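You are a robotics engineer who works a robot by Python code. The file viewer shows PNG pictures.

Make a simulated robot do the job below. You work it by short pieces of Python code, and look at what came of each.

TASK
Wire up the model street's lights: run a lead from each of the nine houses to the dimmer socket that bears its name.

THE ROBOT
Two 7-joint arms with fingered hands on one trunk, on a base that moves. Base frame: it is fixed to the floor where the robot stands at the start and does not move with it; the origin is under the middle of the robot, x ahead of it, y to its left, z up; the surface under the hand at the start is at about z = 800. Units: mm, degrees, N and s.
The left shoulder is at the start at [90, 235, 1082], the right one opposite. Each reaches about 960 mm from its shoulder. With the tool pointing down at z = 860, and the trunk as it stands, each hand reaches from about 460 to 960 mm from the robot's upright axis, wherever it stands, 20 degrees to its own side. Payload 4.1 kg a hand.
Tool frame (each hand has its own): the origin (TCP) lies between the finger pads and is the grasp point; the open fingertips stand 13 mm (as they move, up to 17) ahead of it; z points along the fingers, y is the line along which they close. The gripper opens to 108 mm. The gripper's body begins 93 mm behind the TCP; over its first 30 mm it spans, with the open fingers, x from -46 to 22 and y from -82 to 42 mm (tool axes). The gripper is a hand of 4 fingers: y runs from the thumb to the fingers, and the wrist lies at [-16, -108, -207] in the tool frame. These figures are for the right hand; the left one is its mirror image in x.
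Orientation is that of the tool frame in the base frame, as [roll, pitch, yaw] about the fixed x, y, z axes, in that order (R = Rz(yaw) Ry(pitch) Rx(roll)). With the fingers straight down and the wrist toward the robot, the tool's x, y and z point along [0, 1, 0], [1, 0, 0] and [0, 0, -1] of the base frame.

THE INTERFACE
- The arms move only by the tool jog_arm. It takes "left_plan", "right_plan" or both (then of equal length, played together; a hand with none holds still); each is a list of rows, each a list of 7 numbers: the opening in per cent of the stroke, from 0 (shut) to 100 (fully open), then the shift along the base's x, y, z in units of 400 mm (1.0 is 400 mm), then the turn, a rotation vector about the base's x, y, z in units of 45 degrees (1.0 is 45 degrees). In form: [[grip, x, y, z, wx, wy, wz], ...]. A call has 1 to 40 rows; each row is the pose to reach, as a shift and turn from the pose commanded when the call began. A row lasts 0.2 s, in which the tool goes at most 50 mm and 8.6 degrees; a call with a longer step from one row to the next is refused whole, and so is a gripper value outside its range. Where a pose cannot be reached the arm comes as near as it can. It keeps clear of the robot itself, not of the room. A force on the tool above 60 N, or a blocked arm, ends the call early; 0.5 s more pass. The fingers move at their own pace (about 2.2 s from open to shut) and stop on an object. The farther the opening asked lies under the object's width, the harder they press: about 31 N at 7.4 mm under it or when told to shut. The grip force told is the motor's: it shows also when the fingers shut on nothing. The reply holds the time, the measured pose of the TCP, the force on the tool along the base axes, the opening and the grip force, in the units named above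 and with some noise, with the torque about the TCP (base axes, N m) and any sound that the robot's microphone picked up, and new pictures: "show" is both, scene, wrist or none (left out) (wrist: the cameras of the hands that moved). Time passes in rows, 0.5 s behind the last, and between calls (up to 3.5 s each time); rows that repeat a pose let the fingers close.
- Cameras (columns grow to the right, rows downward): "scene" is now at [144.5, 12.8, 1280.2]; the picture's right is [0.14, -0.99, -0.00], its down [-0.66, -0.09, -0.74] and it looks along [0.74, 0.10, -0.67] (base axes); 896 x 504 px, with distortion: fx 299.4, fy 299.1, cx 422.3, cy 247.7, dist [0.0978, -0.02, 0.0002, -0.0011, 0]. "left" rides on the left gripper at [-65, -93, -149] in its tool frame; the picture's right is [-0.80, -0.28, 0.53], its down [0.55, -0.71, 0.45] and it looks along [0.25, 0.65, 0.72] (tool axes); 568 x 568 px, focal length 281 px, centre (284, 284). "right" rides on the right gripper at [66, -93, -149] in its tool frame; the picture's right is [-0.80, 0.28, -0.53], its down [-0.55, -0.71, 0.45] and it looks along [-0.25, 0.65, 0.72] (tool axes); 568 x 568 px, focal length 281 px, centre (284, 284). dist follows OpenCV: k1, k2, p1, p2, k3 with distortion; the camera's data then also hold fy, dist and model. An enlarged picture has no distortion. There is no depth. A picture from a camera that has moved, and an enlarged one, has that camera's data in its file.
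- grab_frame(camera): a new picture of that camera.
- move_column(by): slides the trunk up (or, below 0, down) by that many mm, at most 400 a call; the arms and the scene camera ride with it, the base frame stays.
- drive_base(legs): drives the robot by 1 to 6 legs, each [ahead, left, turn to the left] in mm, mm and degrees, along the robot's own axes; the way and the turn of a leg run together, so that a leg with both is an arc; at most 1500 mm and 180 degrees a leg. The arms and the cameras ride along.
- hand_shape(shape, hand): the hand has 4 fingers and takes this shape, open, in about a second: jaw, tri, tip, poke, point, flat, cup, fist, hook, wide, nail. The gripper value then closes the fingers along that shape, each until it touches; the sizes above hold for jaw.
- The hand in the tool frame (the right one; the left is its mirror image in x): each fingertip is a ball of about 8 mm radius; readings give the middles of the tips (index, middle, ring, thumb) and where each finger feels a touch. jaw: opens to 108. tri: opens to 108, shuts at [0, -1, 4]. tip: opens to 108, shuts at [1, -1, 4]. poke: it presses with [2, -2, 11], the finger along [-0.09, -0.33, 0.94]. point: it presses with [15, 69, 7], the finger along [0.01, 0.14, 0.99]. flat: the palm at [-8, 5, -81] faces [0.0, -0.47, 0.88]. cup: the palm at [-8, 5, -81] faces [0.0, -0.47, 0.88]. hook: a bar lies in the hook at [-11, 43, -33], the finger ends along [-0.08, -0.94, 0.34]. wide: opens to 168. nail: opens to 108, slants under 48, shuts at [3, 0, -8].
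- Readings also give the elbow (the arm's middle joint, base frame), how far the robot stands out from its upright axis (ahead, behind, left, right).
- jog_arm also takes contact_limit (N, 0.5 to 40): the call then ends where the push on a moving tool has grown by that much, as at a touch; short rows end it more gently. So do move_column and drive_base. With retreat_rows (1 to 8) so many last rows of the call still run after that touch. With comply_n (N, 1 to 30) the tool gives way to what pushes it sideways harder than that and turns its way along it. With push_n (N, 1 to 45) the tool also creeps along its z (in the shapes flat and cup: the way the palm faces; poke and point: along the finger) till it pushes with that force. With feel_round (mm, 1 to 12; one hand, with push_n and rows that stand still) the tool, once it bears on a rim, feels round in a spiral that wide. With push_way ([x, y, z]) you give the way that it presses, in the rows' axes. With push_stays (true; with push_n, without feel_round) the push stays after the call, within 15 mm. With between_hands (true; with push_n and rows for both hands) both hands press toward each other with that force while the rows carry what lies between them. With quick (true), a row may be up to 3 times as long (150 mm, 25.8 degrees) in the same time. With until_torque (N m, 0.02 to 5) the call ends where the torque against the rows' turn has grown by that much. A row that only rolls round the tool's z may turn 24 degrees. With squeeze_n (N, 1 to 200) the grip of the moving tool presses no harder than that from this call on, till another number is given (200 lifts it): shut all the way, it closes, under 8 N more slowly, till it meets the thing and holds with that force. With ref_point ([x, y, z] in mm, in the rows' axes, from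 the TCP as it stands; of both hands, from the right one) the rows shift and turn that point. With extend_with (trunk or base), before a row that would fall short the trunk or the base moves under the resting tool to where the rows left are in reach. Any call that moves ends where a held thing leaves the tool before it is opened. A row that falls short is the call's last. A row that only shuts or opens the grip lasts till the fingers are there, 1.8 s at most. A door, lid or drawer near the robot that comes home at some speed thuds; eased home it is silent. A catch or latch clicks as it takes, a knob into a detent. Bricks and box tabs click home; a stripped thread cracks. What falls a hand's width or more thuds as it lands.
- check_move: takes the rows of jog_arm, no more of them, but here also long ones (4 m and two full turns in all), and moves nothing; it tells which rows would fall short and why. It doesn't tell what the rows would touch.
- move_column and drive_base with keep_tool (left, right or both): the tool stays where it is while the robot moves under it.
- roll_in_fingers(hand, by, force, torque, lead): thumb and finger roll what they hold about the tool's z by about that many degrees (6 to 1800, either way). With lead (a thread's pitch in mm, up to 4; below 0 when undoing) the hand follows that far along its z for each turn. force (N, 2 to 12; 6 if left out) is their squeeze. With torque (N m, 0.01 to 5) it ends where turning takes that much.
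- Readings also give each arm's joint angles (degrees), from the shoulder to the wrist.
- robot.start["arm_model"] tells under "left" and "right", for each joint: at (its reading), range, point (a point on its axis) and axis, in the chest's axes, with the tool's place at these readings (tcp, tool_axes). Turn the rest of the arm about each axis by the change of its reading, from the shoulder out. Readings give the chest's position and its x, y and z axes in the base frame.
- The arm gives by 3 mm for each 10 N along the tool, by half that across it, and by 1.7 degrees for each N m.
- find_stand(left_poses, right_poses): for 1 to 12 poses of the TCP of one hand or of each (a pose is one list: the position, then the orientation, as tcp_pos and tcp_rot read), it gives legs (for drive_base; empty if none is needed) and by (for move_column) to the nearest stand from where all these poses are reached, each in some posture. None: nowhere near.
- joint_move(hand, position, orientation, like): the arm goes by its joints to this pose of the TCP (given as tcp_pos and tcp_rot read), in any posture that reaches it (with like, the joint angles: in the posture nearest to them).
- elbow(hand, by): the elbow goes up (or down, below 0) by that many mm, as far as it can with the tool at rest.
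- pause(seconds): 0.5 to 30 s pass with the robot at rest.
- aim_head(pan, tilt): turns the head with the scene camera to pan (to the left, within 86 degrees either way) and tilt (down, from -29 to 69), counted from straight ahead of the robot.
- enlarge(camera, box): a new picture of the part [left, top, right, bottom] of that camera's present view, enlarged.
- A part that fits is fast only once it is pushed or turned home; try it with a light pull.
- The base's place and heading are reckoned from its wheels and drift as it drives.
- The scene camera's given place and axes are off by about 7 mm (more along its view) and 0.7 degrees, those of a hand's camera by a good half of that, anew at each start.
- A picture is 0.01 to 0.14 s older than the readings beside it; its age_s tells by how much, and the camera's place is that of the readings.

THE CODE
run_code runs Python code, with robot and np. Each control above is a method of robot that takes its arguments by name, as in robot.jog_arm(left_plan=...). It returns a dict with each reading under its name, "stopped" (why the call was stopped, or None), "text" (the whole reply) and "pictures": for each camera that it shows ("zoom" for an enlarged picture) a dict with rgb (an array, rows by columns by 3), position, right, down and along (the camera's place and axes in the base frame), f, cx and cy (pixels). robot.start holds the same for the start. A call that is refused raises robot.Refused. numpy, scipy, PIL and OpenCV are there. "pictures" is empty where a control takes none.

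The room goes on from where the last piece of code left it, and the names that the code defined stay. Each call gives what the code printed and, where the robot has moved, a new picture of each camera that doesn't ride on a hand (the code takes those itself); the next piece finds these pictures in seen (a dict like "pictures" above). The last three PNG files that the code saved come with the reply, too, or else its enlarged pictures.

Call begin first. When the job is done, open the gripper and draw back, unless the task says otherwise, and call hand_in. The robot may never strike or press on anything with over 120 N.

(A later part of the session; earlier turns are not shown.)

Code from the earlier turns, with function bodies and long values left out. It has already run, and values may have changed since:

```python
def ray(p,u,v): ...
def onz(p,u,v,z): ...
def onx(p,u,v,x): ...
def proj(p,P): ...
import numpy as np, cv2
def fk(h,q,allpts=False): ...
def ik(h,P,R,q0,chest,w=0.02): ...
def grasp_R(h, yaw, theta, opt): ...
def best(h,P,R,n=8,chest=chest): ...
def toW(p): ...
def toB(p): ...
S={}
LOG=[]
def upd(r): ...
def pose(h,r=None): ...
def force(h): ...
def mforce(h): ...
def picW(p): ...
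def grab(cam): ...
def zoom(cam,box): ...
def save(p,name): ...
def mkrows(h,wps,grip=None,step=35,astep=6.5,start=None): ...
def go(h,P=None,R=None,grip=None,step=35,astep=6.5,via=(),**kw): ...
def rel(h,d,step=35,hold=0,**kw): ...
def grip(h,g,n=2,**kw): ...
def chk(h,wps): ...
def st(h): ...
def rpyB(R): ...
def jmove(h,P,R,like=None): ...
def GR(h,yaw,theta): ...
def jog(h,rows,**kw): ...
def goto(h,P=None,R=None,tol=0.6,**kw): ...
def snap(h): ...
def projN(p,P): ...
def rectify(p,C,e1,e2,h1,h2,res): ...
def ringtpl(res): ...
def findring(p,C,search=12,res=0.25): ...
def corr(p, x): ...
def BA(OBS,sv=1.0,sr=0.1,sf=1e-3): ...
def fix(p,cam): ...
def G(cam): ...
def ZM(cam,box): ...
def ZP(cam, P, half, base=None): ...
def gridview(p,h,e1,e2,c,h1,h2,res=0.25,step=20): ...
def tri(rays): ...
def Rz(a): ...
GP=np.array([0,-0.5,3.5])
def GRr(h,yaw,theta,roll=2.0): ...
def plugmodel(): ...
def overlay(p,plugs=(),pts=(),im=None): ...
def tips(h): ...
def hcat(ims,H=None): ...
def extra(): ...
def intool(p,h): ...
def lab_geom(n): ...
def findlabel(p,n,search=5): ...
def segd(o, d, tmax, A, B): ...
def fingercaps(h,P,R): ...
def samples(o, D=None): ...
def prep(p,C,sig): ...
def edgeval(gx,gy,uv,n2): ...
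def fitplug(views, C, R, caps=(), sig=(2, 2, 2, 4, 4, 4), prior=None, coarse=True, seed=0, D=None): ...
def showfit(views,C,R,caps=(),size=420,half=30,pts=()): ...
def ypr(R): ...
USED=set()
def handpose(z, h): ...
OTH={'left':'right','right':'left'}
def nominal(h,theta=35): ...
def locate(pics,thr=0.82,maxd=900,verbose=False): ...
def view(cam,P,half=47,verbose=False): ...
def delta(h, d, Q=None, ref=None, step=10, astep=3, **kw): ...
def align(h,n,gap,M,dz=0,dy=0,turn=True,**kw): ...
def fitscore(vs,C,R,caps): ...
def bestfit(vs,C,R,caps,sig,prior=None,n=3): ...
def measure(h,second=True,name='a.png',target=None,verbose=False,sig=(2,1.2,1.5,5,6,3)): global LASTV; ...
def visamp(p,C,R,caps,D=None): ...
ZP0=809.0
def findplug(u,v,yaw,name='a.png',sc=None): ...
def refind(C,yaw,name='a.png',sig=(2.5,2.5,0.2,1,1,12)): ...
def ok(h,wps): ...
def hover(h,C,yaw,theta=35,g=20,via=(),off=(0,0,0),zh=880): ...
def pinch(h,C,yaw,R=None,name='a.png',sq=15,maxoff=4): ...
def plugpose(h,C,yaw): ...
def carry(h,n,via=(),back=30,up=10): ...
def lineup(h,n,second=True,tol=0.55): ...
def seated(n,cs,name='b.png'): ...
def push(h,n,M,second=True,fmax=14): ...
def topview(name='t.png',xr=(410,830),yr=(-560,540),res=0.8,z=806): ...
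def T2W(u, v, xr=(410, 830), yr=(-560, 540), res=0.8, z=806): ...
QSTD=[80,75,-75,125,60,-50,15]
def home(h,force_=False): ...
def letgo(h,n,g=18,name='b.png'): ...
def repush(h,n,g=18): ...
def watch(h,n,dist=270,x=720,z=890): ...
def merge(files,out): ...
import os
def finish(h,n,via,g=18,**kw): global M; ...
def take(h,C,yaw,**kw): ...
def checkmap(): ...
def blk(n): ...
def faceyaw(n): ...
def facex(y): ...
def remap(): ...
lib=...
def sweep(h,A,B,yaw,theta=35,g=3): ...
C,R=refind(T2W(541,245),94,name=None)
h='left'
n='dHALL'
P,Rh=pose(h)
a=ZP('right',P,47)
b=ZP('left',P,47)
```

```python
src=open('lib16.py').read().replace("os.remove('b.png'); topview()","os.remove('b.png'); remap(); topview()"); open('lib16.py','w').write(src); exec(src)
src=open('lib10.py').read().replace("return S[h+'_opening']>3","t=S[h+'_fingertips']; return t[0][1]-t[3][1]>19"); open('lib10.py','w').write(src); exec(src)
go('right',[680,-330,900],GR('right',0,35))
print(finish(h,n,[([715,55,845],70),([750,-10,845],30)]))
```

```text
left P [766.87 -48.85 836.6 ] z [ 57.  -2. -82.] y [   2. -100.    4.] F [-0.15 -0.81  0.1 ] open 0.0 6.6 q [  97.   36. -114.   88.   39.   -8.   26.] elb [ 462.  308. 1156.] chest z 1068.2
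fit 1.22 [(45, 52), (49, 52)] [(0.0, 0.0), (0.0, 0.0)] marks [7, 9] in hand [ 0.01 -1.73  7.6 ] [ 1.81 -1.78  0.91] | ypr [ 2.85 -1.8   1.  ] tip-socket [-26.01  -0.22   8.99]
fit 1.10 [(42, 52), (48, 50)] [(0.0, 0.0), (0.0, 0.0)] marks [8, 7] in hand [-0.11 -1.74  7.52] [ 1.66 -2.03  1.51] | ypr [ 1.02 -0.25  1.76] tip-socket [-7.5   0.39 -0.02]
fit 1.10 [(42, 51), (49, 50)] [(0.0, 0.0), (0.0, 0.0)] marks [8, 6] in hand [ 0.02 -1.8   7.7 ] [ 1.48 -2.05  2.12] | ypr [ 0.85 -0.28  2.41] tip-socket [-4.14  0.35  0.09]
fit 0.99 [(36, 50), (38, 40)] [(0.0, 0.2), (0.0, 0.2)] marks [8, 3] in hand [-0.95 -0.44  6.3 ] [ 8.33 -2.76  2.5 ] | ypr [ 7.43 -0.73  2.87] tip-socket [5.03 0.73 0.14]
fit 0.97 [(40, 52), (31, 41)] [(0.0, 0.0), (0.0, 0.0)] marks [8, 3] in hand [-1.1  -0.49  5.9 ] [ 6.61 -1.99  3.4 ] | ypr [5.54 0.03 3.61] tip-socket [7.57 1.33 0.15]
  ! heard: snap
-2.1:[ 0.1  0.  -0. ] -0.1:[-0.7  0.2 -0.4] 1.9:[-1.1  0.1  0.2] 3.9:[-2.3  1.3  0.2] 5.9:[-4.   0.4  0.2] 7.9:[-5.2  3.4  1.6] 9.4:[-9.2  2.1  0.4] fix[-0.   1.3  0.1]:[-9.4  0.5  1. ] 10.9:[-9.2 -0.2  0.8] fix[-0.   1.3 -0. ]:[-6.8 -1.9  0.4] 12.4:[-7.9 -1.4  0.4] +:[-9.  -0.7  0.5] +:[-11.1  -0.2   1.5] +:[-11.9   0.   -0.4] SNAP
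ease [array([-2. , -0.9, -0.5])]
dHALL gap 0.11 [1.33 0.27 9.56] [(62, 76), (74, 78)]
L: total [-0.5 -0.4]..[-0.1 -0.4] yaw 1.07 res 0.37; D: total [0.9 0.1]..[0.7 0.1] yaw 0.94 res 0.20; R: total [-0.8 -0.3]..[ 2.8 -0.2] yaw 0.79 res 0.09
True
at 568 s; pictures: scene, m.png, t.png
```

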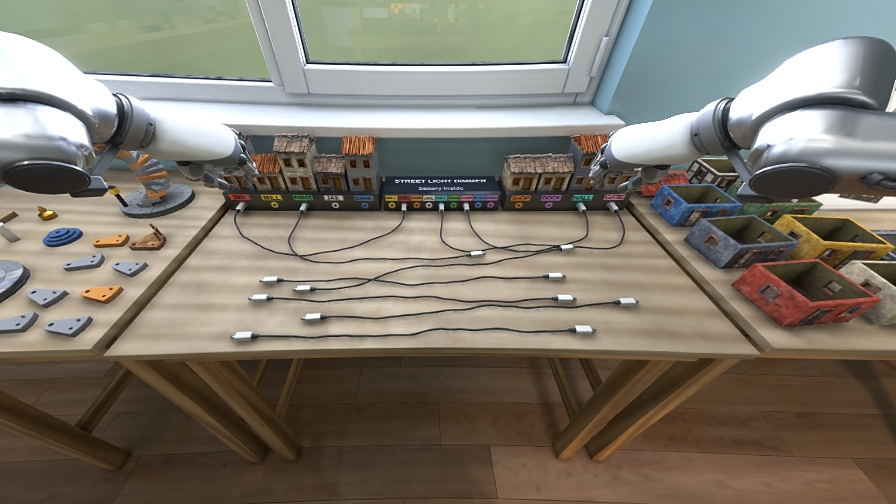

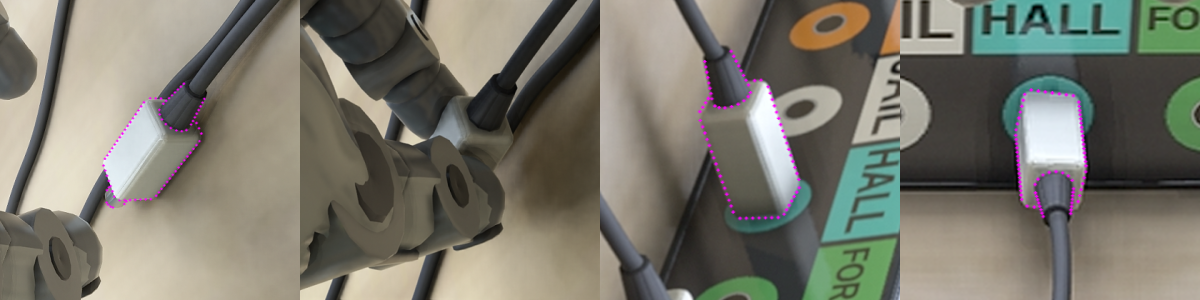

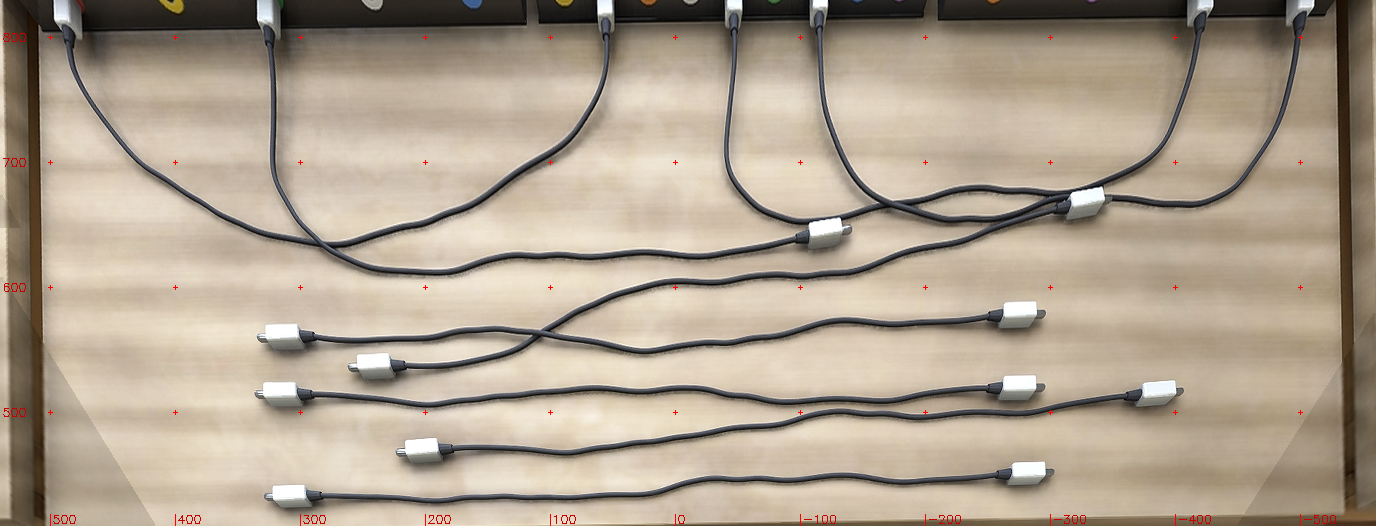

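```python
C,R=refind(T2W(826,233),-82,name=None)
h='right'; n='dFORGE'
if take(h,C,ypr(R)[0],g=25):
    if carry(h,n,via=[([700,-85,850],-45)],up=16) and watch(h,n): M=lineup(h,n); st(h); print(S.get(h+'_touch'))
```

```text
plug [ 640.51 -118.07  808.95] ypr [-78.85   1.71  -0.01] score 0.63 [(78, 90)] 17
right P [ 641.66 -115.7   838.7 ] z [ 14. -56. -82.] y [98. 19.  4.] F [0.56 0.52 0.1 ] open 24.2 0.2 q [  79.   40.  -88.  117.   35. -102.   72.] elb [ 451. -373. 1059.] chest z 1072.8
own view: score 0.61 [(81, 84)] plug moved [-0.79  0.46  0.12] [-79.7    0.7   -0.05] plug-pinch [ -1.71   1.93 -27.6 ]
STOPPED right stopped in row 7 (right hand): the force on the tool changed by as much as was asked; the commanded pose now lies on the row's line, as far along as the tool got
tips at [np.float64(811.9), np.float64(812.0)] [[1.4, 4.5, 3.8], None, None, [0.7, -7.3, 2.6]]
opening 0.1 15.0
right P [ 640.25 -112.98  824.7 ] z [ 14. -56. -82.] y [98. 19.  4.] F [ 0.56 -0.47 -0.4 ] open 0.0 14.9 q [  78.   39.  -89.  116.   34. -102.   73.] elb [ 451. -368. 1048.] chest z 1070.2
right P [763.87 -76.99 842.6 ] z [ 57.   4. -82.] y [ -1. 100.   4.] F [ 0.4   0.15 -0.1 ] open 0.0 15.0 q [  98.   49. -116.   96.   62.   -3.   -4.] elb [ 428. -398. 1177.] chest z 1067.2
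fit 0.98 [(39, 52), (37, 57)] [(0.0, 0.1), (0.0, 0.1)] marks [4, 8] in hand [-0.28 -1.37  7.92] [-4.54 -4.06 -0.46] | ypr [-3.78 -3.93 -0.3 ] tip-socket [-28.18  -1.17  16.15]
fit 1.05 [(35, 48), (51, 63)] [(0.0, 0.0), (0.0, 0.0)] marks [3, 6] in hand [ 0.05 -0.54  9.24] [-2.28 -0.57 -1.16] | ypr [ 3.56  3.44 -1.2 ] tip-socket [-6.64  2.26 -2.61]
fit 1.04 [(39, 48), (54, 61)] [(0.0, 0.0), (0.0, 0.0)] marks [4, 6] in hand [ 0.21 -0.72  9.12] [-2.32 -0.21 -1.65] | ypr [ 0.88  0.35 -1.58] tip-socket [-4.14  0.56 -0.17]
fit 1.03 [(38, 50), (55, 60)] [(0.0, 0.0), (0.0, 0.0)] marks [4, 6] in hand [ 0.41 -0.93  8.87] [-2.57 -0.08 -1.91] | ypr [ 0.69  0.52 -1.76] tip-socket [-2.91 -0.37 -0.22]
right P [789.07 -79.22 829.2 ] z [ 56.   6. -82.] y [ -5. 100.   4.] F [-0.53 -0.2   0.1 ] open 0.0 15.0 q [ 104.   42. -131.   88.   63.   12.    2.] elb [ 445. -348. 1199.] chest z 1070.7
[[1.5, 4.8, 4.5], None, None, [0.4, -7.1, 3.9]]
at 590 s; pictures: scene, p.png, a.png
```

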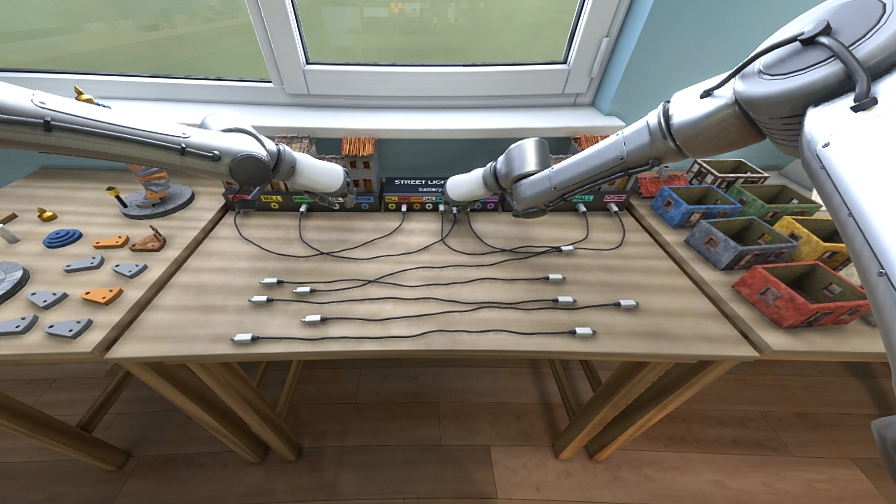

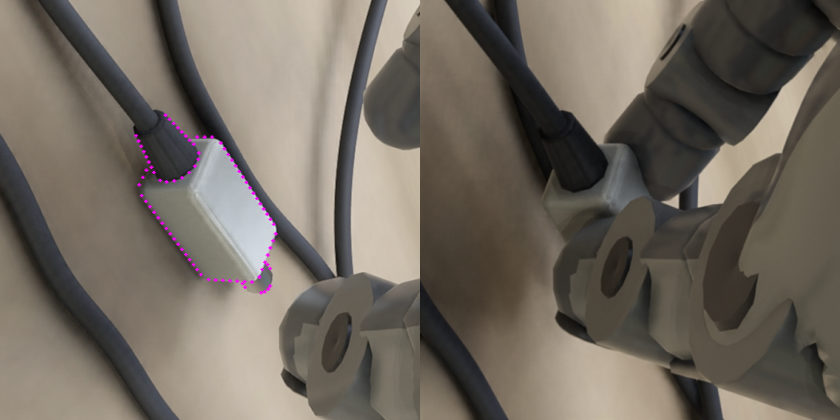

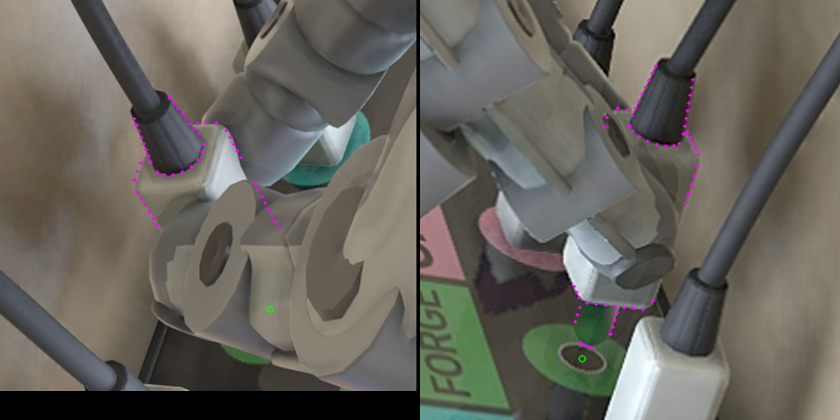

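```python
def wrap(h,n):
    home(h); home(OTH[h]); merge(['p.png','b.png'],'m.png')
    for f in ('a.png','p.png','b.png'):
        if os.path.exists(f): os.remove(f)
    remap(); topview()
if push(h,n,M):
    letgo(h,n,15)
    if n in USED: wrap(h,n)
```

```text
fit 1.00 [(38, 53), (38, 45)] [(0.0, 0.0), (0.0, 0.1)] marks [5, 5] in hand [ 1.13 -1.27  8.46] [-5.2   1.13 -1.85] | ypr [-1.95  1.85 -1.63] tip-socket [ 4.96 -0.55 -0.48]
fit 0.99 [(39, 54), (39, 42)] [(0.0, 0.0), (0.0, 0.1)] marks [5, 5] in hand [ 1.16 -1.26  8.16] [-4.82  0.3  -2.47] | ypr [-1.54  1.08 -2.3 ] tip-socket [ 5.61 -1.01 -0.15]
  ! heard: snap
-0.9:[-0.1  0.3 -0.2] 1.1:[-1.  -0.2  0. ] 3.1:[-2.4 -0.5  0.8] 5.1:[-4.  -1.5  1. ] 7.1:[-6.4 -1.6  1.7] 8.6:[-8.6 -1.9  2.1] fix[ 0.  -1.  -0.6]:[-8.  -0.8  1.9] 10.1:[-10.5  -0.6   2.3] fix[ 0.  -0.9 -0.4]:[-10.6  -0.8   2.2] 11.6:[-7.8  0.3  2.2] 13.1:[-8.  1.  2.] +:[-9.3  0.6  1.7] +:[-12.9  -0.5   2.6] SNAP
ease [array([-1.6,  2.4,  0.7])]
dFORGE gap 0.31 [ 1.53 -1.    3.09] [(59, 77), (68, 77)]
L: total [-0.3 -0.4]..[ 0.  -0.4] yaw 1.05 res 0.31; D: total [ 0.9 -0. ]..[ 0.9 -0. ] yaw 0.98 res 0.17; R: total [-0.7 -0.4]..[ 2.8 -0.4] yaw 0.77 res 0.09
at 620 s; pictures: scene, m.png, t.png
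```

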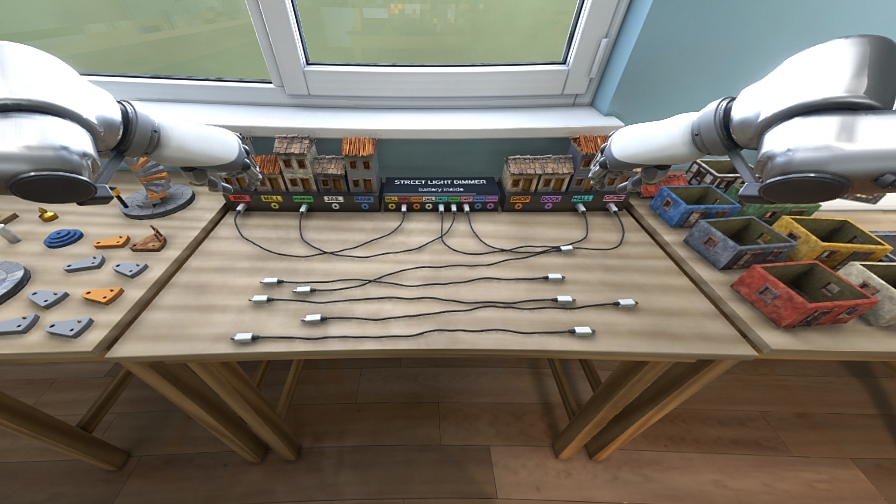

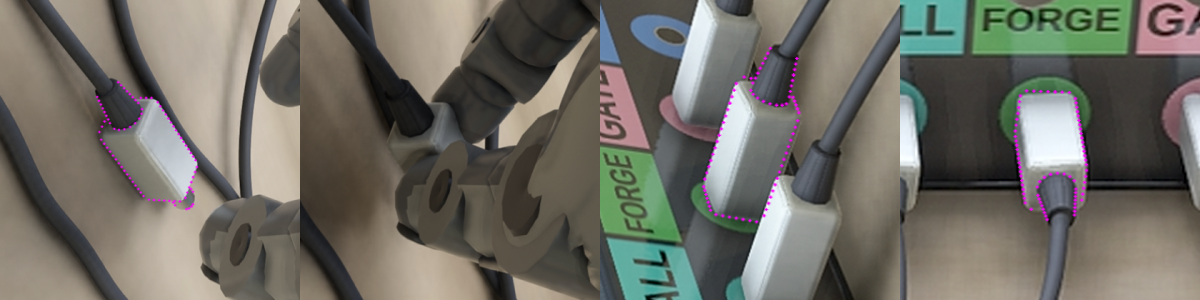

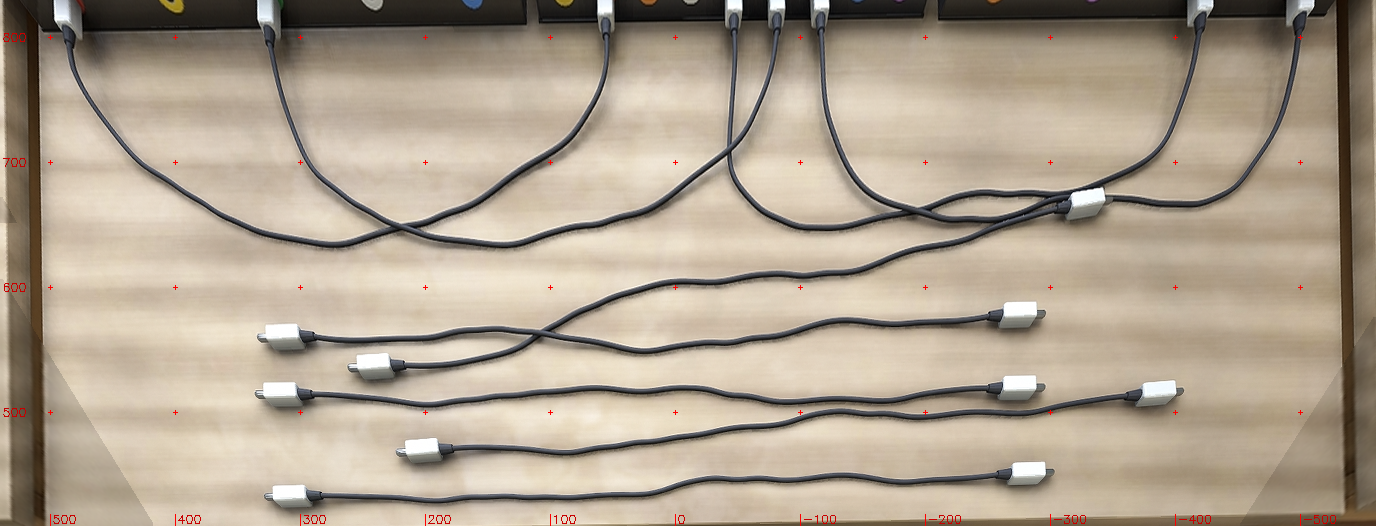

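```python
C,R=refind(T2W(1020,314),-88,name=None)
h='right'; n='dMILL'
if take(h,C,ypr(R)[0]): print(finish(h,n,[([640,-240,870],-75),([720,-100,885],-40),([745,60,870],-5)],g=15,up=16))
```

```text
plug [ 575.95 -271.39  808.98] ypr [-87.32   1.16  -0.41] score 0.64 [(83, 88)] 18
right P [ 577.09 -268.89  838.  ] z [  6. -57. -82.] y [100.   5.   4.] F [-0.1   0.26 -0.3 ] open 21.4 0.1 q [  96.   61. -116.  135.   37.  -91.   92.] elb [ 388. -462. 1182.] chest z 1069.5
own view: score 0.57 [(81, 84)] plug moved [-0.44  0.57  0.05] [-87.73   0.78  -0.29] plug-pinch [ -1.51   0.99 -26.44]
STOPPED right stopped in row 7 (right hand): the force on the tool changed by as much as was asked; the commanded pose now lies on the row's line, as far along as the tool got
tips at [np.float64(810.5), np.float64(811.6)] [None, None, None, [2.2, -27.5, 0.9]]
opening 9.3 6.5
right P [ 577.23 -269.07  826.8 ] z [  6. -57. -82.] y [100.   5.   4.] F [ 0.73 -0.33  0.7 ] open 9.5 6.6 q [  94.   60. -116.  135.   36.  -91.   92.] elb [ 393. -465. 1168.] chest z 1069.5
right P [760.64  89.02 843.  ] z [ 57.   4. -82.] y [ -2. 100.   4.] F [-0.48 -0.33 -0.5 ] open 9.2 6.9 q [ 100.   31. -115.   85.   40.   -7.   28.] elb [ 466. -279. 1163.] chest z 1068.0
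fit 1.21 [(45, 51), (49, 58)] [(0.0, 0.0), (0.0, 0.0)] marks [4, 7] in hand [1.28 0.92 6.07] [-0.52 -3.38 -1.48] | ypr [ 0.35 -3.31 -1.22] tip-socket [-31.39   3.36  17.99]
fit 1.06 [(43, 51), (46, 52)] [(0.0, 0.0), (0.0, 0.0)] marks [6, 5] in hand [1.48 1.03 6.09] [ 0.71 -2.2  -1.24] | ypr [ 2.25  1.04 -1.06] tip-socket [-5.78  1.2  -0.21]
fit 1.07 [(41, 51), (45, 51)] [(0.0, 0.0), (0.0, 0.0)] marks [7, 5] in hand [1.62 0.94 5.95] [ 0.79 -1.93 -1.3 ] | ypr [ 1.33  0.34 -1.21] tip-socket [-3.61 -0.88 -0.91]
fit 1.08 [(43, 51), (46, 51)] [(0.0, 0.0), (0.0, 0.0)] marks [7, 5] in hand [1.5  0.99 6.04] [ 0.72 -2.08 -0.86] | ypr [ 1.24  0.24 -0.78] tip-socket [-2.76  0.83  0.93]
fit 1.05 [(43, 55), (36, 45)] [(0.0, 0.1), (0.0, 0.1)] marks [7, 4] in hand [ 3.25 -0.01  4.4 ] [-1.33  1.54 -2.31] | ypr [-0.62  3.95 -2.25] tip-socket [ 4.93 -0.47 -0.37]
  ! heard: snap
-0.7:[-0.2 -0.4  0.1] 1.3:[-0.6  0.3 -0.2] 3.3:[-1.3  0.4  0.1] 5.3:[-3.2  0.1  0.6] 7.3:[-4.8  0.3  0.9] 8.8:[-6.1  1.2  1.4] 10.3:[-8.8  1.2  1.5] fix[ 0.  -0.5 -1.2]:[-9.6  0.8  2.2] 11.8:[-7.8  0.6  2.4] 13.3:[-7.6  0.8  2.2] +:[-8.   0.4  2.4] +:[-8.2  0.6  1.8] +:[-11.7  -0.    3.3] SNAP
ease [array([-1.7,  2.1,  0.3])]
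dMILL gap -0.02 [ 0.67  0.22 -6.14] [(69, 76), (71, 78)]
L: total [-0.1 -0.2]..[ 0.2 -0.2] yaw 1.07 res 0.23; D: total [ 1.2 -0. ]..[ 1. -0.] yaw 0.95 res 0.10; R: total [-0.5 -0.6]..[ 3.1 -0.6] yaw 0.79 res 0.09
True
at 674 s; pictures: scene, m.png, t.png
```

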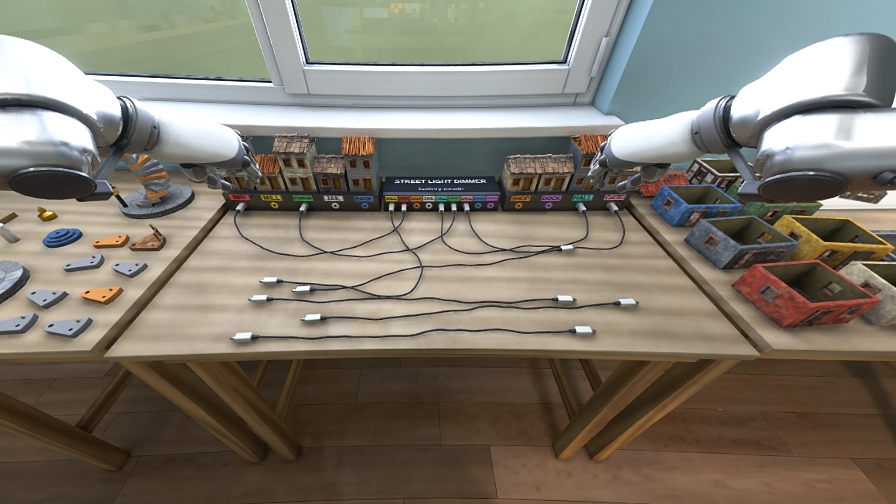

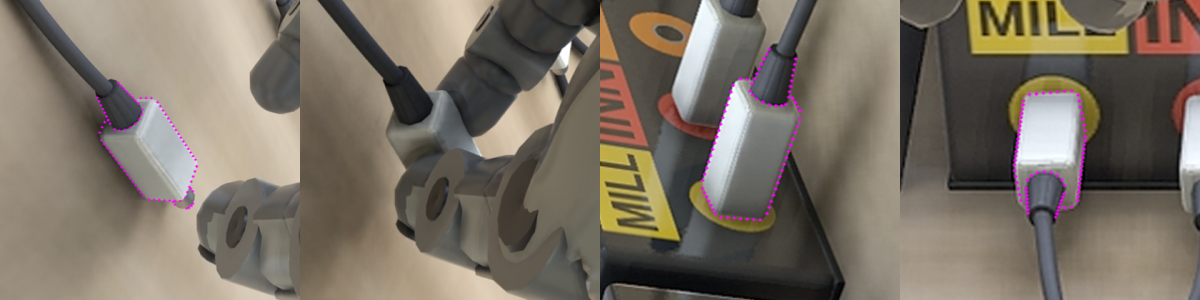

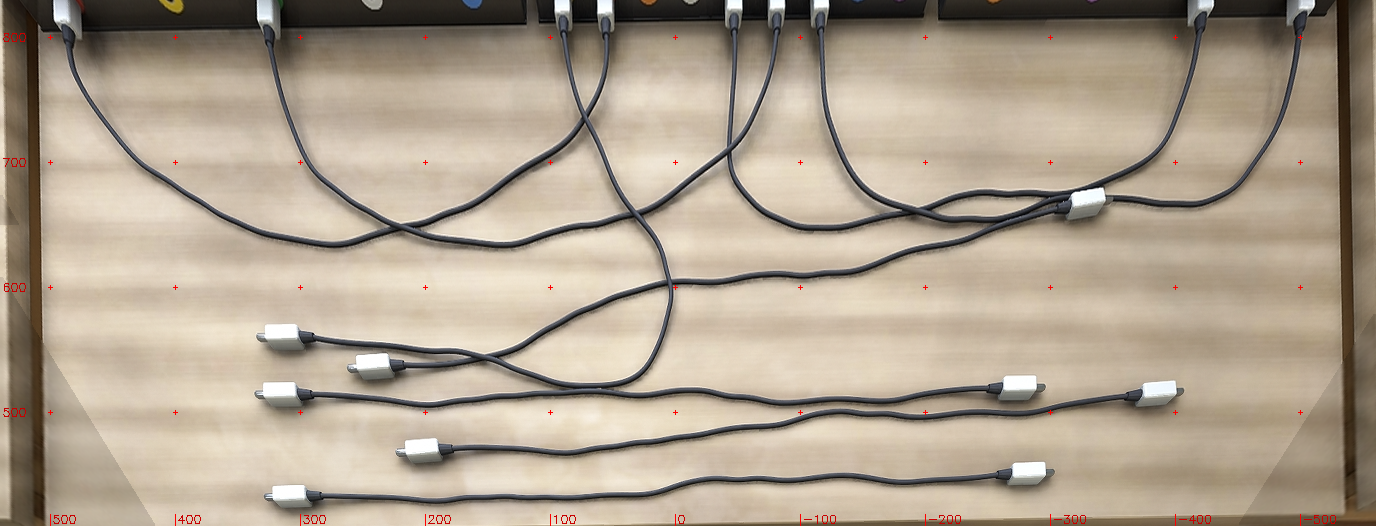

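```python
C,R=refind(T2W(282,336),88,name=None)
h='left'; n='hMILL'
if take(h,C,ypr(R)[0]): print(finish(h,n,[([630,400,870],70),([735,480,885],35),([750,410,865],5)]))
```

```text
plug [558.22 310.38 808.98] ypr [89.87  0.99  0.43] score 0.58 [(79, 88)] 15
left P [560.44 308.8  837.6 ] z [  4.  58. -82.] y [100.  -1.   4.] F [-0.03 -0.31  0.1 ] open 21.9 0.1 q [  91.   68. -114.  138.   34.  -92.   89.] elb [ 356.  497. 1167.] chest z 1069.6
own view: score 0.58 [(81, 84)] plug moved [-0.83 -0.89  0.13] [90.38  0.51  0.33] plug-pinch [ -3.07  -1.27 -26.62]
STOPPED left stopped in row 6 (left hand): the force on the tool changed by as much as was asked; the commanded pose now lies on the row's line, as far along as the tool got
tips at [np.float64(810.4), np.float64(809.8)] [[-1.9, 7.6, 5.1], None, None, [-0.2, -6.0, 4.5]]
opening 8.1 14.5
left P [556.46 308.73 826.1 ] z [  4.  58. -82.] y [100.  -1.   4.] F [ 0.1  -0.26 -0.6 ] open 7.0 6.8 q [  91.   67. -115.  138.   32.  -92.   90.] elb [ 359.  493. 1160.] chest z 1067.7
left P [757.05 389.39 837.6 ] z [ 57.  -1. -82.] y [   2. -100.    3.] F [-0.57 -0.29  0.3 ] open 6.9 7.1 q [  91.   71. -128.   75.   16.   37.   27.] elb [ 338.  514. 1160.] chest z 1066.4
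fit 1.18 [(45, 51), (47, 53)] [(0.0, 0.0), (0.0, 0.0)] marks [2, 5] in hand [-1.22  0.13  6.29] [ 0.22 -1.82  1.17] | ypr [ 1.44 -1.65  1.3 ] tip-socket [-29.85  -1.65  10.88]
fit 1.12 [(50, 55), (39, 47)] [(0.0, 0.1), (0.0, 0.0)] marks [2, 5] in hand [-1.37 -0.77  5.16] [ 1.18 -1.78  1.56] | ypr [ 1.94 -0.36  1.43] tip-socket [-7.93 -0.5   1.63]
fit 1.09 [(44, 51), (42, 50)] [(0.0, 0.0), (0.0, 0.0)] marks [2, 3] in hand [-1.07  0.04  6.17] [ 1.2  -2.06  1.18] | ypr [ 1.95 -0.11  1.11] tip-socket [-3.45  0.67 -1.12]
fit 1.11 [(51, 55), (38, 48)] [(0.0, 0.0), (0.0, 0.1)] marks [3, 4] in hand [-1.23 -0.57  5.5 ] [ 1.94 -1.88  0.94] | ypr [2.74 0.03 0.89] tip-socket [-3.47  0.5   0.48]
fit 1.07 [(46, 55), (33, 42)] [(0.0, 0.1), (0.01, 0.2)] marks [2, 3] in hand [-2.17 -0.65  4.4 ] [ 3.43 -3.94  2.67] | ypr [ 4.14 -1.78  2.62] tip-socket [ 4.8   0.37 -0.45]
fit 1.09 [(46, 53), (35, 42)] [(0.0, 0.1), (0.0, 0.1)] marks [3, 3] in hand [-2.14 -0.11  4.9 ] [ 1.91 -1.7   3.3 ] | ypr [2.52 0.39 3.19] tip-socket [ 7.8   0.89 -0.27]
  ! heard: snap
-1.5:[-0.3 -0.2  0.1] 0.5:[-0.5  0.6  0.2] 2.5:[-1.7  0.4  0.3] 4.5:[-3.3  0.6  0.2] 6.5:[-5.2 -0.2  0.7] 8.5:[-8.2 -0.5  1.6] fix[-0.   1.1  0.6]:[-7.  -0.8  1.2] 10.0:[-8.7 -1.6  1.2] 11.5:[-9.1 -1.9  1.2] fix[-0.   0.5 -0.1]:[-5.5 -0.6  1.3] +:[-8.2 -1.6  1.2] +:[-10.   -1.5   0.9] +:[-13.5  -0.7   0.8] SNAP
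ease [array([ 0.1, -0.8,  1.4])]
hMILL gap 0.52 [ 1.1  -0.21  2.7 ] [(57, 76), (73, 77)]
posture [ 134.8   88.3 -146.3  109.   -55.7   17.   119.1]
left P [618.33 328.83 990.1 ] z [ 52.  24. -82.] y [ 42. -91.   0.] F [ 0.81 -0.15  0.6 ] open 17.2 0.0 q [ 86.  94. -79. 107. -78.  39. 135.] elb [ 207.  577. 1175.] chest z 1053.5
L: total [ 0.6 -0.4]..[ 0.9 -0.4] yaw 1.06 res 0.34; D: total [1.1 0. ]..[1. 0.] yaw 0.96 res 0.20; R: total [-0.5 -0.5]..[ 3.2 -0.5] yaw 0.81 res 0.11
True
at 736 s; pictures: scene, m.png, t.png
```

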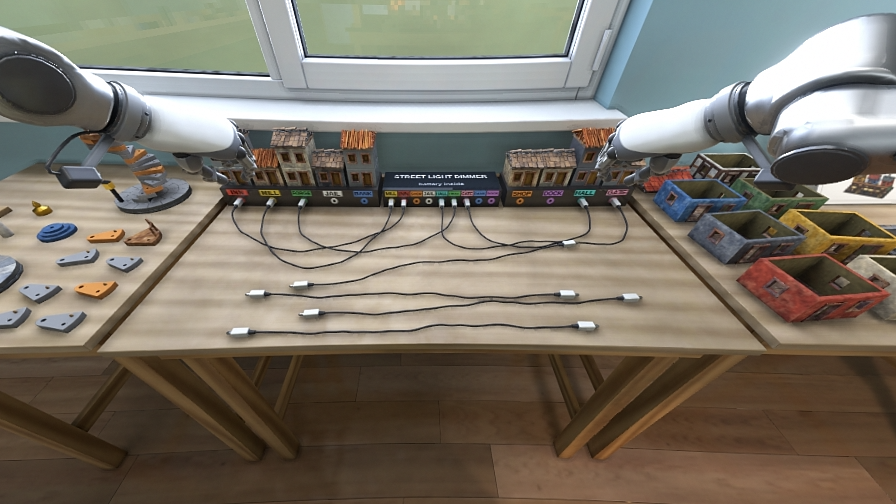

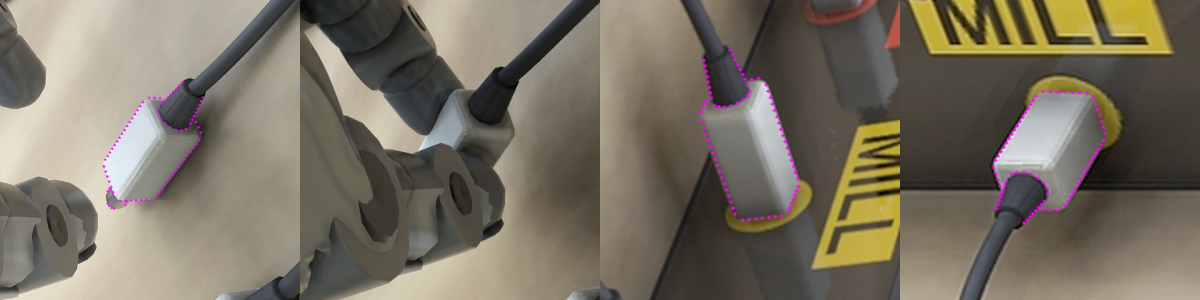

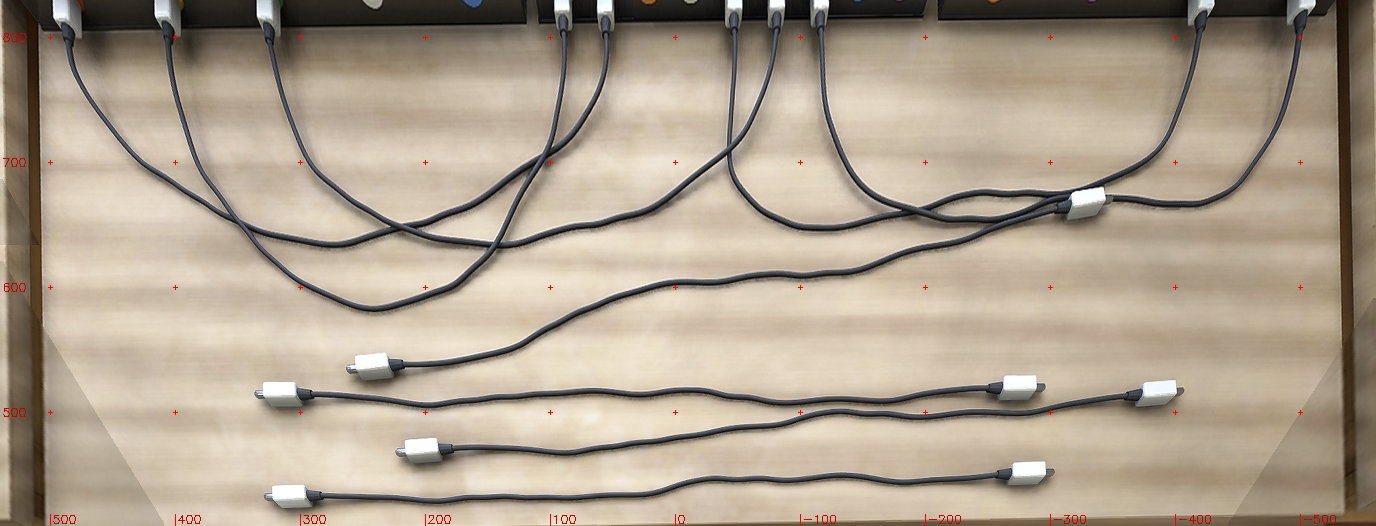

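```python
lib=r'''
def boxof(sc,pts,pad=6):
    uv=projN(sc,np.array(pts,float)); a=uv.min(0)-pad; b=uv.max(0)+pad
    return [max(0,a[0]),max(0,a[1]),min(895,b[0]),min(503,b[1])]
'''
open('lib19.py','w').write(lib); exec(lib)
src=open('lib17.py').read().replace("""    for k,b in zip('LDR',([215,160,385,256],[370,160,520,244],[490,150,650,240])):
        z=ZM('scene',b)""","""    sc=G('scene')
    for k in 'LDR':
        b=boxof(sc,[SK[BLK[k][0]]+[0,45,40],SK[BLK[k][-1]]+[0,-45,40],SK[BLK[k][0]]+[-30,45,-18]])
        z=ZM('scene',b)"""); open('lib17.py','w').write(src); exec(src)
def topview(name='t.png',xr=(410,830),yr=(-560,540),res=0.8,z=806):
    sc=G('scene'); global SCPOS; SCPOS=sc['position']
    zs=[ZM('scene',boxof(sc,[(x,y,803) for x in xs for y in ys])) for xs in((600,850),(410,620)) for ys in((-10,540),(-560,10))]
    C=[np.mean(xr),np.mean(yr),z]; h1=(yr[1]-yr[0])/2; h2=(xr[1]-xr[0])/2
    out=rectify(sc,C,[0,-1,0],[-1,0,0],h1,h2,res).copy()
    for p in zs[::-1]:
        im=rectify(p,C,[0,-1,0],[-1,0,0],h1,h2,res); q=dict(p); q['rgb']=np.full_like(p['rgb'],255)
        m=rectify(q,C,[0,-1,0],[-1,0,0],h1,h2,res)[...,0]; m=cv2.erode(m,np.ones((5,5),np.uint8))>250; out[m]=im[m]
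    for y in range(-500,501,100):
        u=int((yr[1]-y)/res); cv2.line(out,(u,out.shape[0]-12),(u,out.shape[0]),(255,0,0),1); cv2.putText(out,str(y),(u+2,out.shape[0]-3),0,0.4,(200,0,0))
        for x in range(500,801,100): cv2.drawMarker(out,(u,int((xr[1]-x)/res)),(255,0,0),0,5,1)
    for x in range(500,801,100): cv2.putText(out,str(x),(2,int((xr[1]-x)/res)+4),0,0.4,(200,0,0))
    save(out,name)
print(LOG[-1]['text'][-300:])
upd(robot.move_column(by=90)); st('left'); st('right')
r=jmove('left',[620,330,1010],GR('left',25,35),like=QSTD); st('left'); print(r['text'].split('\n')[-1])
home('right')
for h_,P_,y_ in [('left',(537,241),90),('left',(514,315),90),('left',(469,201),92),('left',(433,308),90),('right',(519,-275),-90),('right',(515,-386),-87),('right',(450,-283),-88)]:
    Rg=GRr(h_,y_,35); print(h_,P_,ok(h_,[([*P_,900],Rg),([*P_,814],Rg)]))
```

```text
0, -200.0]
trunk travel left (down, up): [-561.0, 379.0]
robot x, y, heading: [122.8, -210.5, 24.2]
stands out: [654.0, 289.0, 663.0, 651.0]
chest position: [128.5, -211.7, 1053.4]
chest axes: [[0.9118, 0.4106, -0.0033], [-0.4106, 0.9118, -0.0002], [0.0029, 0.0015, 1.0]]
head pan, tilt: [-0.1, 42.1]
left P [ 620.01  328.41 1080.2 ] z [ 52.  25. -82.] y [ 43. -90.  -0.] F [ 0.15 -0.4  -0.3 ] open 17.2 0.2 q [ 86.  94. -79. 107. -77.  39. 135.] elb [ 209.  580. 1263.] chest z 1140.8
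right P [ 622.62 -332.   1082.7 ] z [ 52. -24. -82.] y [42. 91. -0.] F [ 0.81 -0.15  0.5 ] open 17.4 0.0 q [ 122.   94. -122.  129.   75.  -28.   -8.] elb [ 191. -568. 1328.] chest z 1140.8
left P [ 619.86  329.79 1010.7 ] z [ 53.  24. -82.] y [ 42. -91.  -0.] F [ 0.6  -0.38  0.6 ] open 17.2 0.0 q [ 74.  94. -81. 130.  58. -32.  -2.] elb [ 201.  590. 1246.] chest z 1145.9
head pan, tilt: [-0.1, 42.1]
left (537, 241) True
left (514, 315) True
left hand would fall short: row 5, 6, 7, 8, 9 (row 5: joint 4, 6 at its end (1 is at the shoulder); short by 17.0 mm and 5.0 degrees; another posture of the arm reaches the last pose; with extend_with the robot looks for a place from which the rows are in reach)
left 
left (469, 201) False
left (433, 308) True
right (519, -275) True
right (515, -386) True
right (450, -283) True
at 743 s; pictures: scene
```

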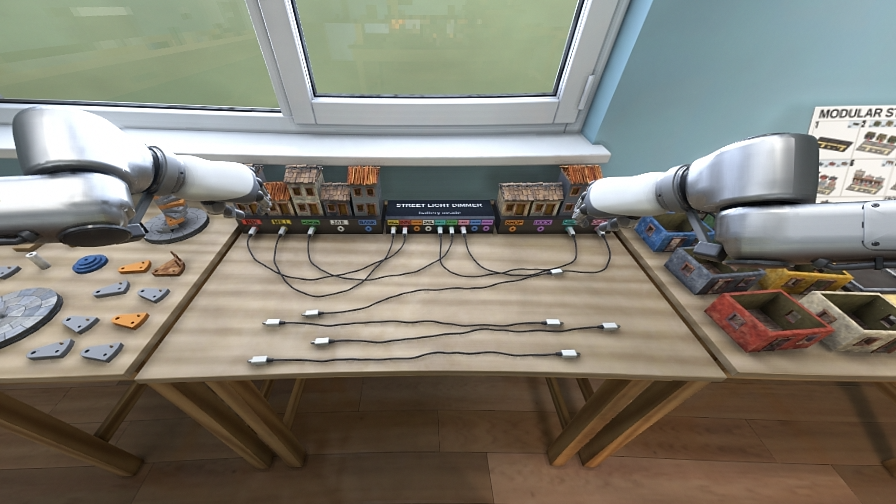

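```python
remap()
C,R=refind(np.array([535.,238,ZP0]),90,name=None)
h='left'; n='hJAIL'
if take(h,C,ypr(R)[0]): print(finish(h,n,[([530,300,845],90),([540,420,850],90),([700,330,885],40)]))
```

```text
L: total [ 0.9 -0.1]..[ 1.1 -0.1] yaw 1.02 res 0.19; D: total [1.2 0.1]..[1.2 0.1] yaw 0.97 res 0.12; R: only 2
plug [534.82 239.33 808.99] ypr [94.5   1.21  0.68] score 0.56 [(77, 90)] 12
left P [534.81 237.87 839.4 ] z [ -2.  57. -82.] y [100.   8.   3.] F [-0.09  0.04  0.1 ] open 18.7 0.1 q [  68.   52.  -96.  133.   30. -112.   91.] elb [ 397.  451. 1097.] chest z 1148.3
own view: score 0.56 [(81, 84)] plug moved [-0.66 -1.19  0.11] [95.43  0.53  0.33] plug-pinch [ -1.47  -2.36 -27.53]
STOPPED left stopped in row 8 (left hand): the force on the tool changed by as much as was asked; the commanded pose now lies on the row's line, as far along as the tool got
tips at [np.float64(811.2), np.float64(811.6)] [[-1.7, 5.6, 4.3], None, None, [-0.3, -5.9, 4.0]]
opening 0.5 14.9
left P [535.68 236.39 826.5 ] z [ -2.  57. -82.] y [100.   8.   3.] F [-0.53 -1.19  0.1 ] open 0.0 15.4 q [  67.   51.  -96.  131.   28. -111.   91.] elb [ 395.  454. 1088.] chest z 1148.3
left P [757.32 235.34 836.7 ] z [ 57.  -1. -82.] y [   2. -100.    3.] F [ 0.25  0.55 -0.2 ] open 0.0 15.1 q [  82.   60. -116.   86.   23.   14.   20.] elb [ 381.  475. 1192.] chest z 1156.3
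fit 1.15 [(38, 53), (48, 49)] [(0.0, 0.0), (0.0, 0.0)] marks [2, 5] in hand [-2.33 -2.14  6.77] [ 2.46 -0.99  4.04] | ypr [ 3.72 -0.74  4.18] tip-socket [-33.44   2.35   7.88]
fit 1.07 [(41, 53), (42, 47)] [(0.0, 0.0), (0.0, 0.0)] marks [2, 6] in hand [-2.56 -2.43  6.66] [ 2.99 -0.44  4.71] | ypr [1.45 0.52 4.66] tip-socket [-7.93 -3.46  0.37]
fit 1.09 [(44, 54), (42, 49)] [(0.0, 0.0), (0.0, 0.0)] marks [2, 4] in hand [-2.03 -1.76  7.72] [ 2.87 -0.57  4.35] | ypr [1.32 0.45 4.3 ] tip-socket [-2.4   1.07 -0.04]
fit 1.07 [(45, 53), (44, 49)] [(0.0, 0.1), (0.0, 0.0)] marks [2, 6] in hand [-2.2  -1.93  7.4 ] [ 2.13 -0.59  3.97] | ypr [0.54 0.34 3.94] tip-socket [-3.04 -0.04 -0.27]
fit 1.10 [(45, 54), (31, 43)] [(0.0, 0.0), (0.0, 0.0)] marks [1, 6] in hand [-2.61 -2.05  6.99] [ 2.84 -0.02  3.45] | ypr [1.24 1.16 3.41] tip-socket [4.46 1.2  0.11]
fit 1.08 [(47, 55), (34, 43)] [(0.0, 0.0), (0.0, 0.0)] marks [1, 5] in hand [-3.05 -2.11  6.56] [2.22 0.61 4.3 ] | ypr [0.55 1.8  4.22] tip-socket [ 5.62  0.9  -0.29]
  ! heard: snap
-1.0:[-0.4  0.   0.1] 1.0:[-0.5  0.7  0.1] 3.0:[-2.2  0.4  0.1] 5.0:[-4.  -0.1  0.5] 7.0:[-5.8 -0.4  1.4] 9.0:[-7.7 -0.3  1.7] fix[-0.   0.1 -0.4]:[-8.5 -0.7  2. ] 10.5:[-10.3  -0.6   2.4] fix[ 0.  -0.2 -0.6]:[-10.4  -0.6   2.7] 12.0:[-7.9 -0.7  3.2] 13.5:[-8.8 -0.4  3.3] +:[-12.1  -0.    4.2] +:[-12.4  -0.2   4.3] SNAP
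ease [array([ 0.5, -1.3,  2. ])]
hJAIL gap 0.49 [ 0.92 -2.05 -2.6 ] [(59, 77), (61, 77)]
L: total [ 1. -0.]..[ 1.1 -0. ] yaw 1.03 res 0.15; D: total [1.2 0.1]..[1.2 0.1] yaw 0.97 res 0.08; R: only 2
True
at 801 s; pictures: scene, m.png, t.png
```

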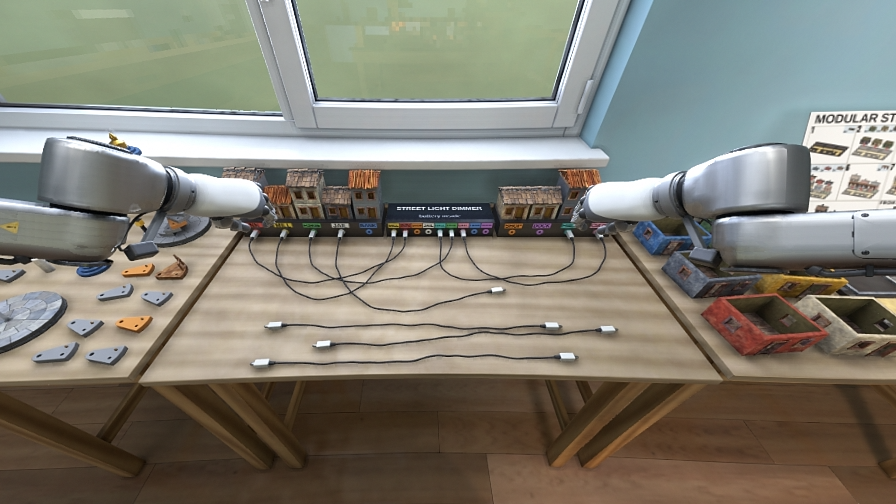

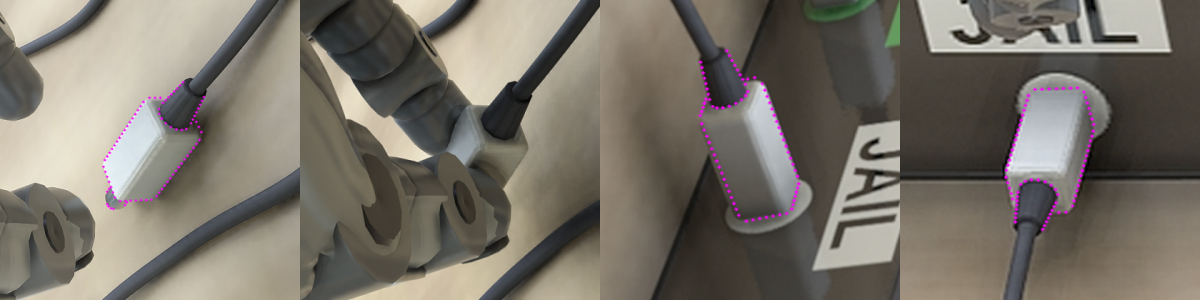

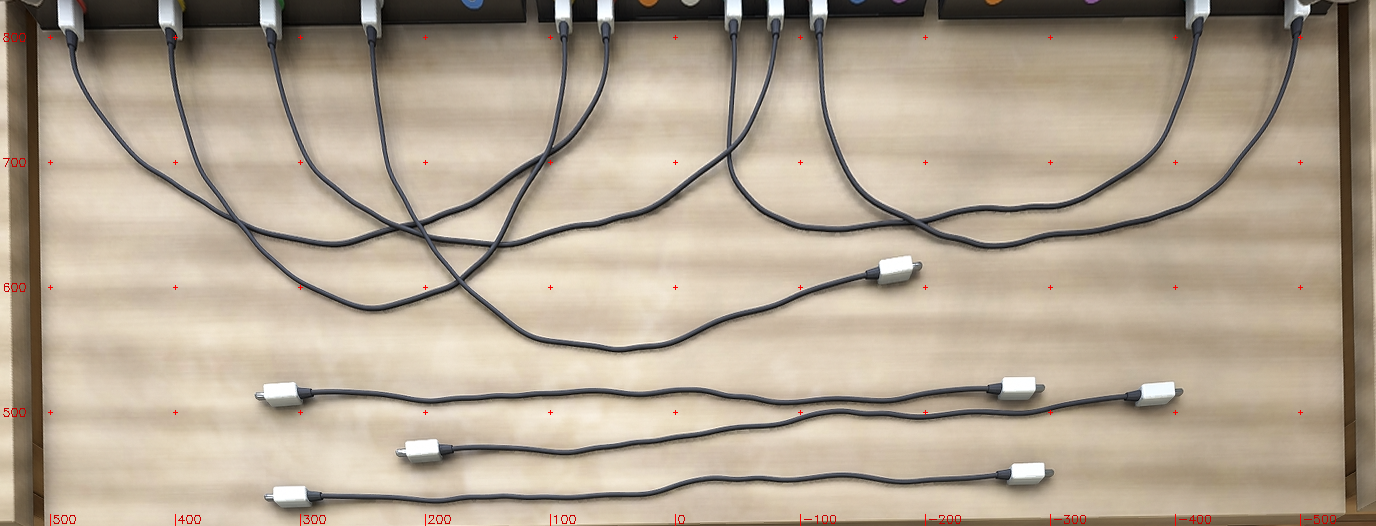

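```python
src=open('lib14.py').read().replace("T=np.array([620,330*s,990.])","T=np.array([620,330*s,max(990.,S['chest position'][2]-85)])"); open('lib14.py','w').write(src); exec(src)
C,R=refind(T2W(897,268),-80,name=None)
h='right'; n='dJAIL'
if take(h,C,ypr(R)[0]): print(finish(h,n,[([670,-140,865],-60),([740,-60,875],-20)],g=15,up=16))
```

```text
plug [ 612.35 -174.26  808.99] ypr [-79.41   1.35  -0.65] score 0.61 [(78, 90)] 10
right P [ 611.69 -172.39  838.  ] z [ 13. -56. -82.] y [98. 18.  4.] F [-0.65 -0.47 -0.7 ] open 20.2 0.0 q [  79.   44. -105.  121.   28.  -94.   86.] elb [ 435. -401. 1146.] chest z 1158.6
own view: score 0.56 [(83, 84)] plug moved [-1.01  0.96  0.06] [-80.1    0.82  -0.3 ] plug-pinch [ -0.16   1.24 -26.33]
STOPPED right stopped in row 7 (right hand): the force on the tool changed by as much as was asked; the commanded pose now lies on the row's line, as far along as the tool got
tips at [np.float64(810.6), np.float64(810.9)] [[0.9, 6.7, 3.2], None, None, [0.9, -6.1, 1.9]]
opening 10.3 15.0
right P [ 612.12 -172.15  824.9 ] z [ 13. -56. -82.] y [98. 18.  4.] F [ 0.12  0.27 -0.3 ] open 10.2 14.7 q [  77.   44. -105.  119.   26.  -94.   85.] elb [ 436. -399. 1136.] chest z 1158.6
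right P [764.76 -11.83 841.  ] z [ 58.   4. -82.] y [ -2. 100.   4.] F [ 1.07  0.18 -0.7 ] open 10.0 15.6 q [  84.   39. -111.   82.   19.   -2.   32.] elb [ 457. -359. 1169.] chest z 1160.6
fit 1.16 [(45, 51), (42, 51)] [(0.0, 0.1), (0.0, 0.1)] marks [4, 7] in hand [ 2.94 -0.84  6.01] [ 5.66  1.09 -6.8 ] | ypr [ 6.8   0.77 -6.6 ] tip-socket [-29.45   1.9   13.73]
fit 1.09 [(43, 50), (37, 50)] [(0.02, 0.6), (0.02, 0.7)] marks [5, 4] in hand [ 3.01 -0.85  5.72] [ 6.03  0.97 -7.62] | ypr [ 1.27 -0.25 -7.7 ] tip-socket [-6.45 -0.3  -0.16]
fit 1.08 [(40, 51), (40, 49)] [(0.0, 0.0), (0.0, 0.0)] marks [5, 4] in hand [ 2.88 -0.64  5.94] [ 6.25  0.79 -7.88] | ypr [ 1.52 -0.3  -7.99] tip-socket [-3.41  0.88  0.65]
fit 1.07 [(42, 51), (41, 50)] [(0.0, 0.0), (0.0, 0.0)] marks [5, 3] in hand [ 2.94 -0.6   5.88] [ 6.7   1.07 -8.  ] | ypr [ 1.98 -0.11 -8.1 ] tip-socket [-3.    0.97 -1.16]
not lined up
False
at 824 s; pictures: scene, p.png, a.png
```

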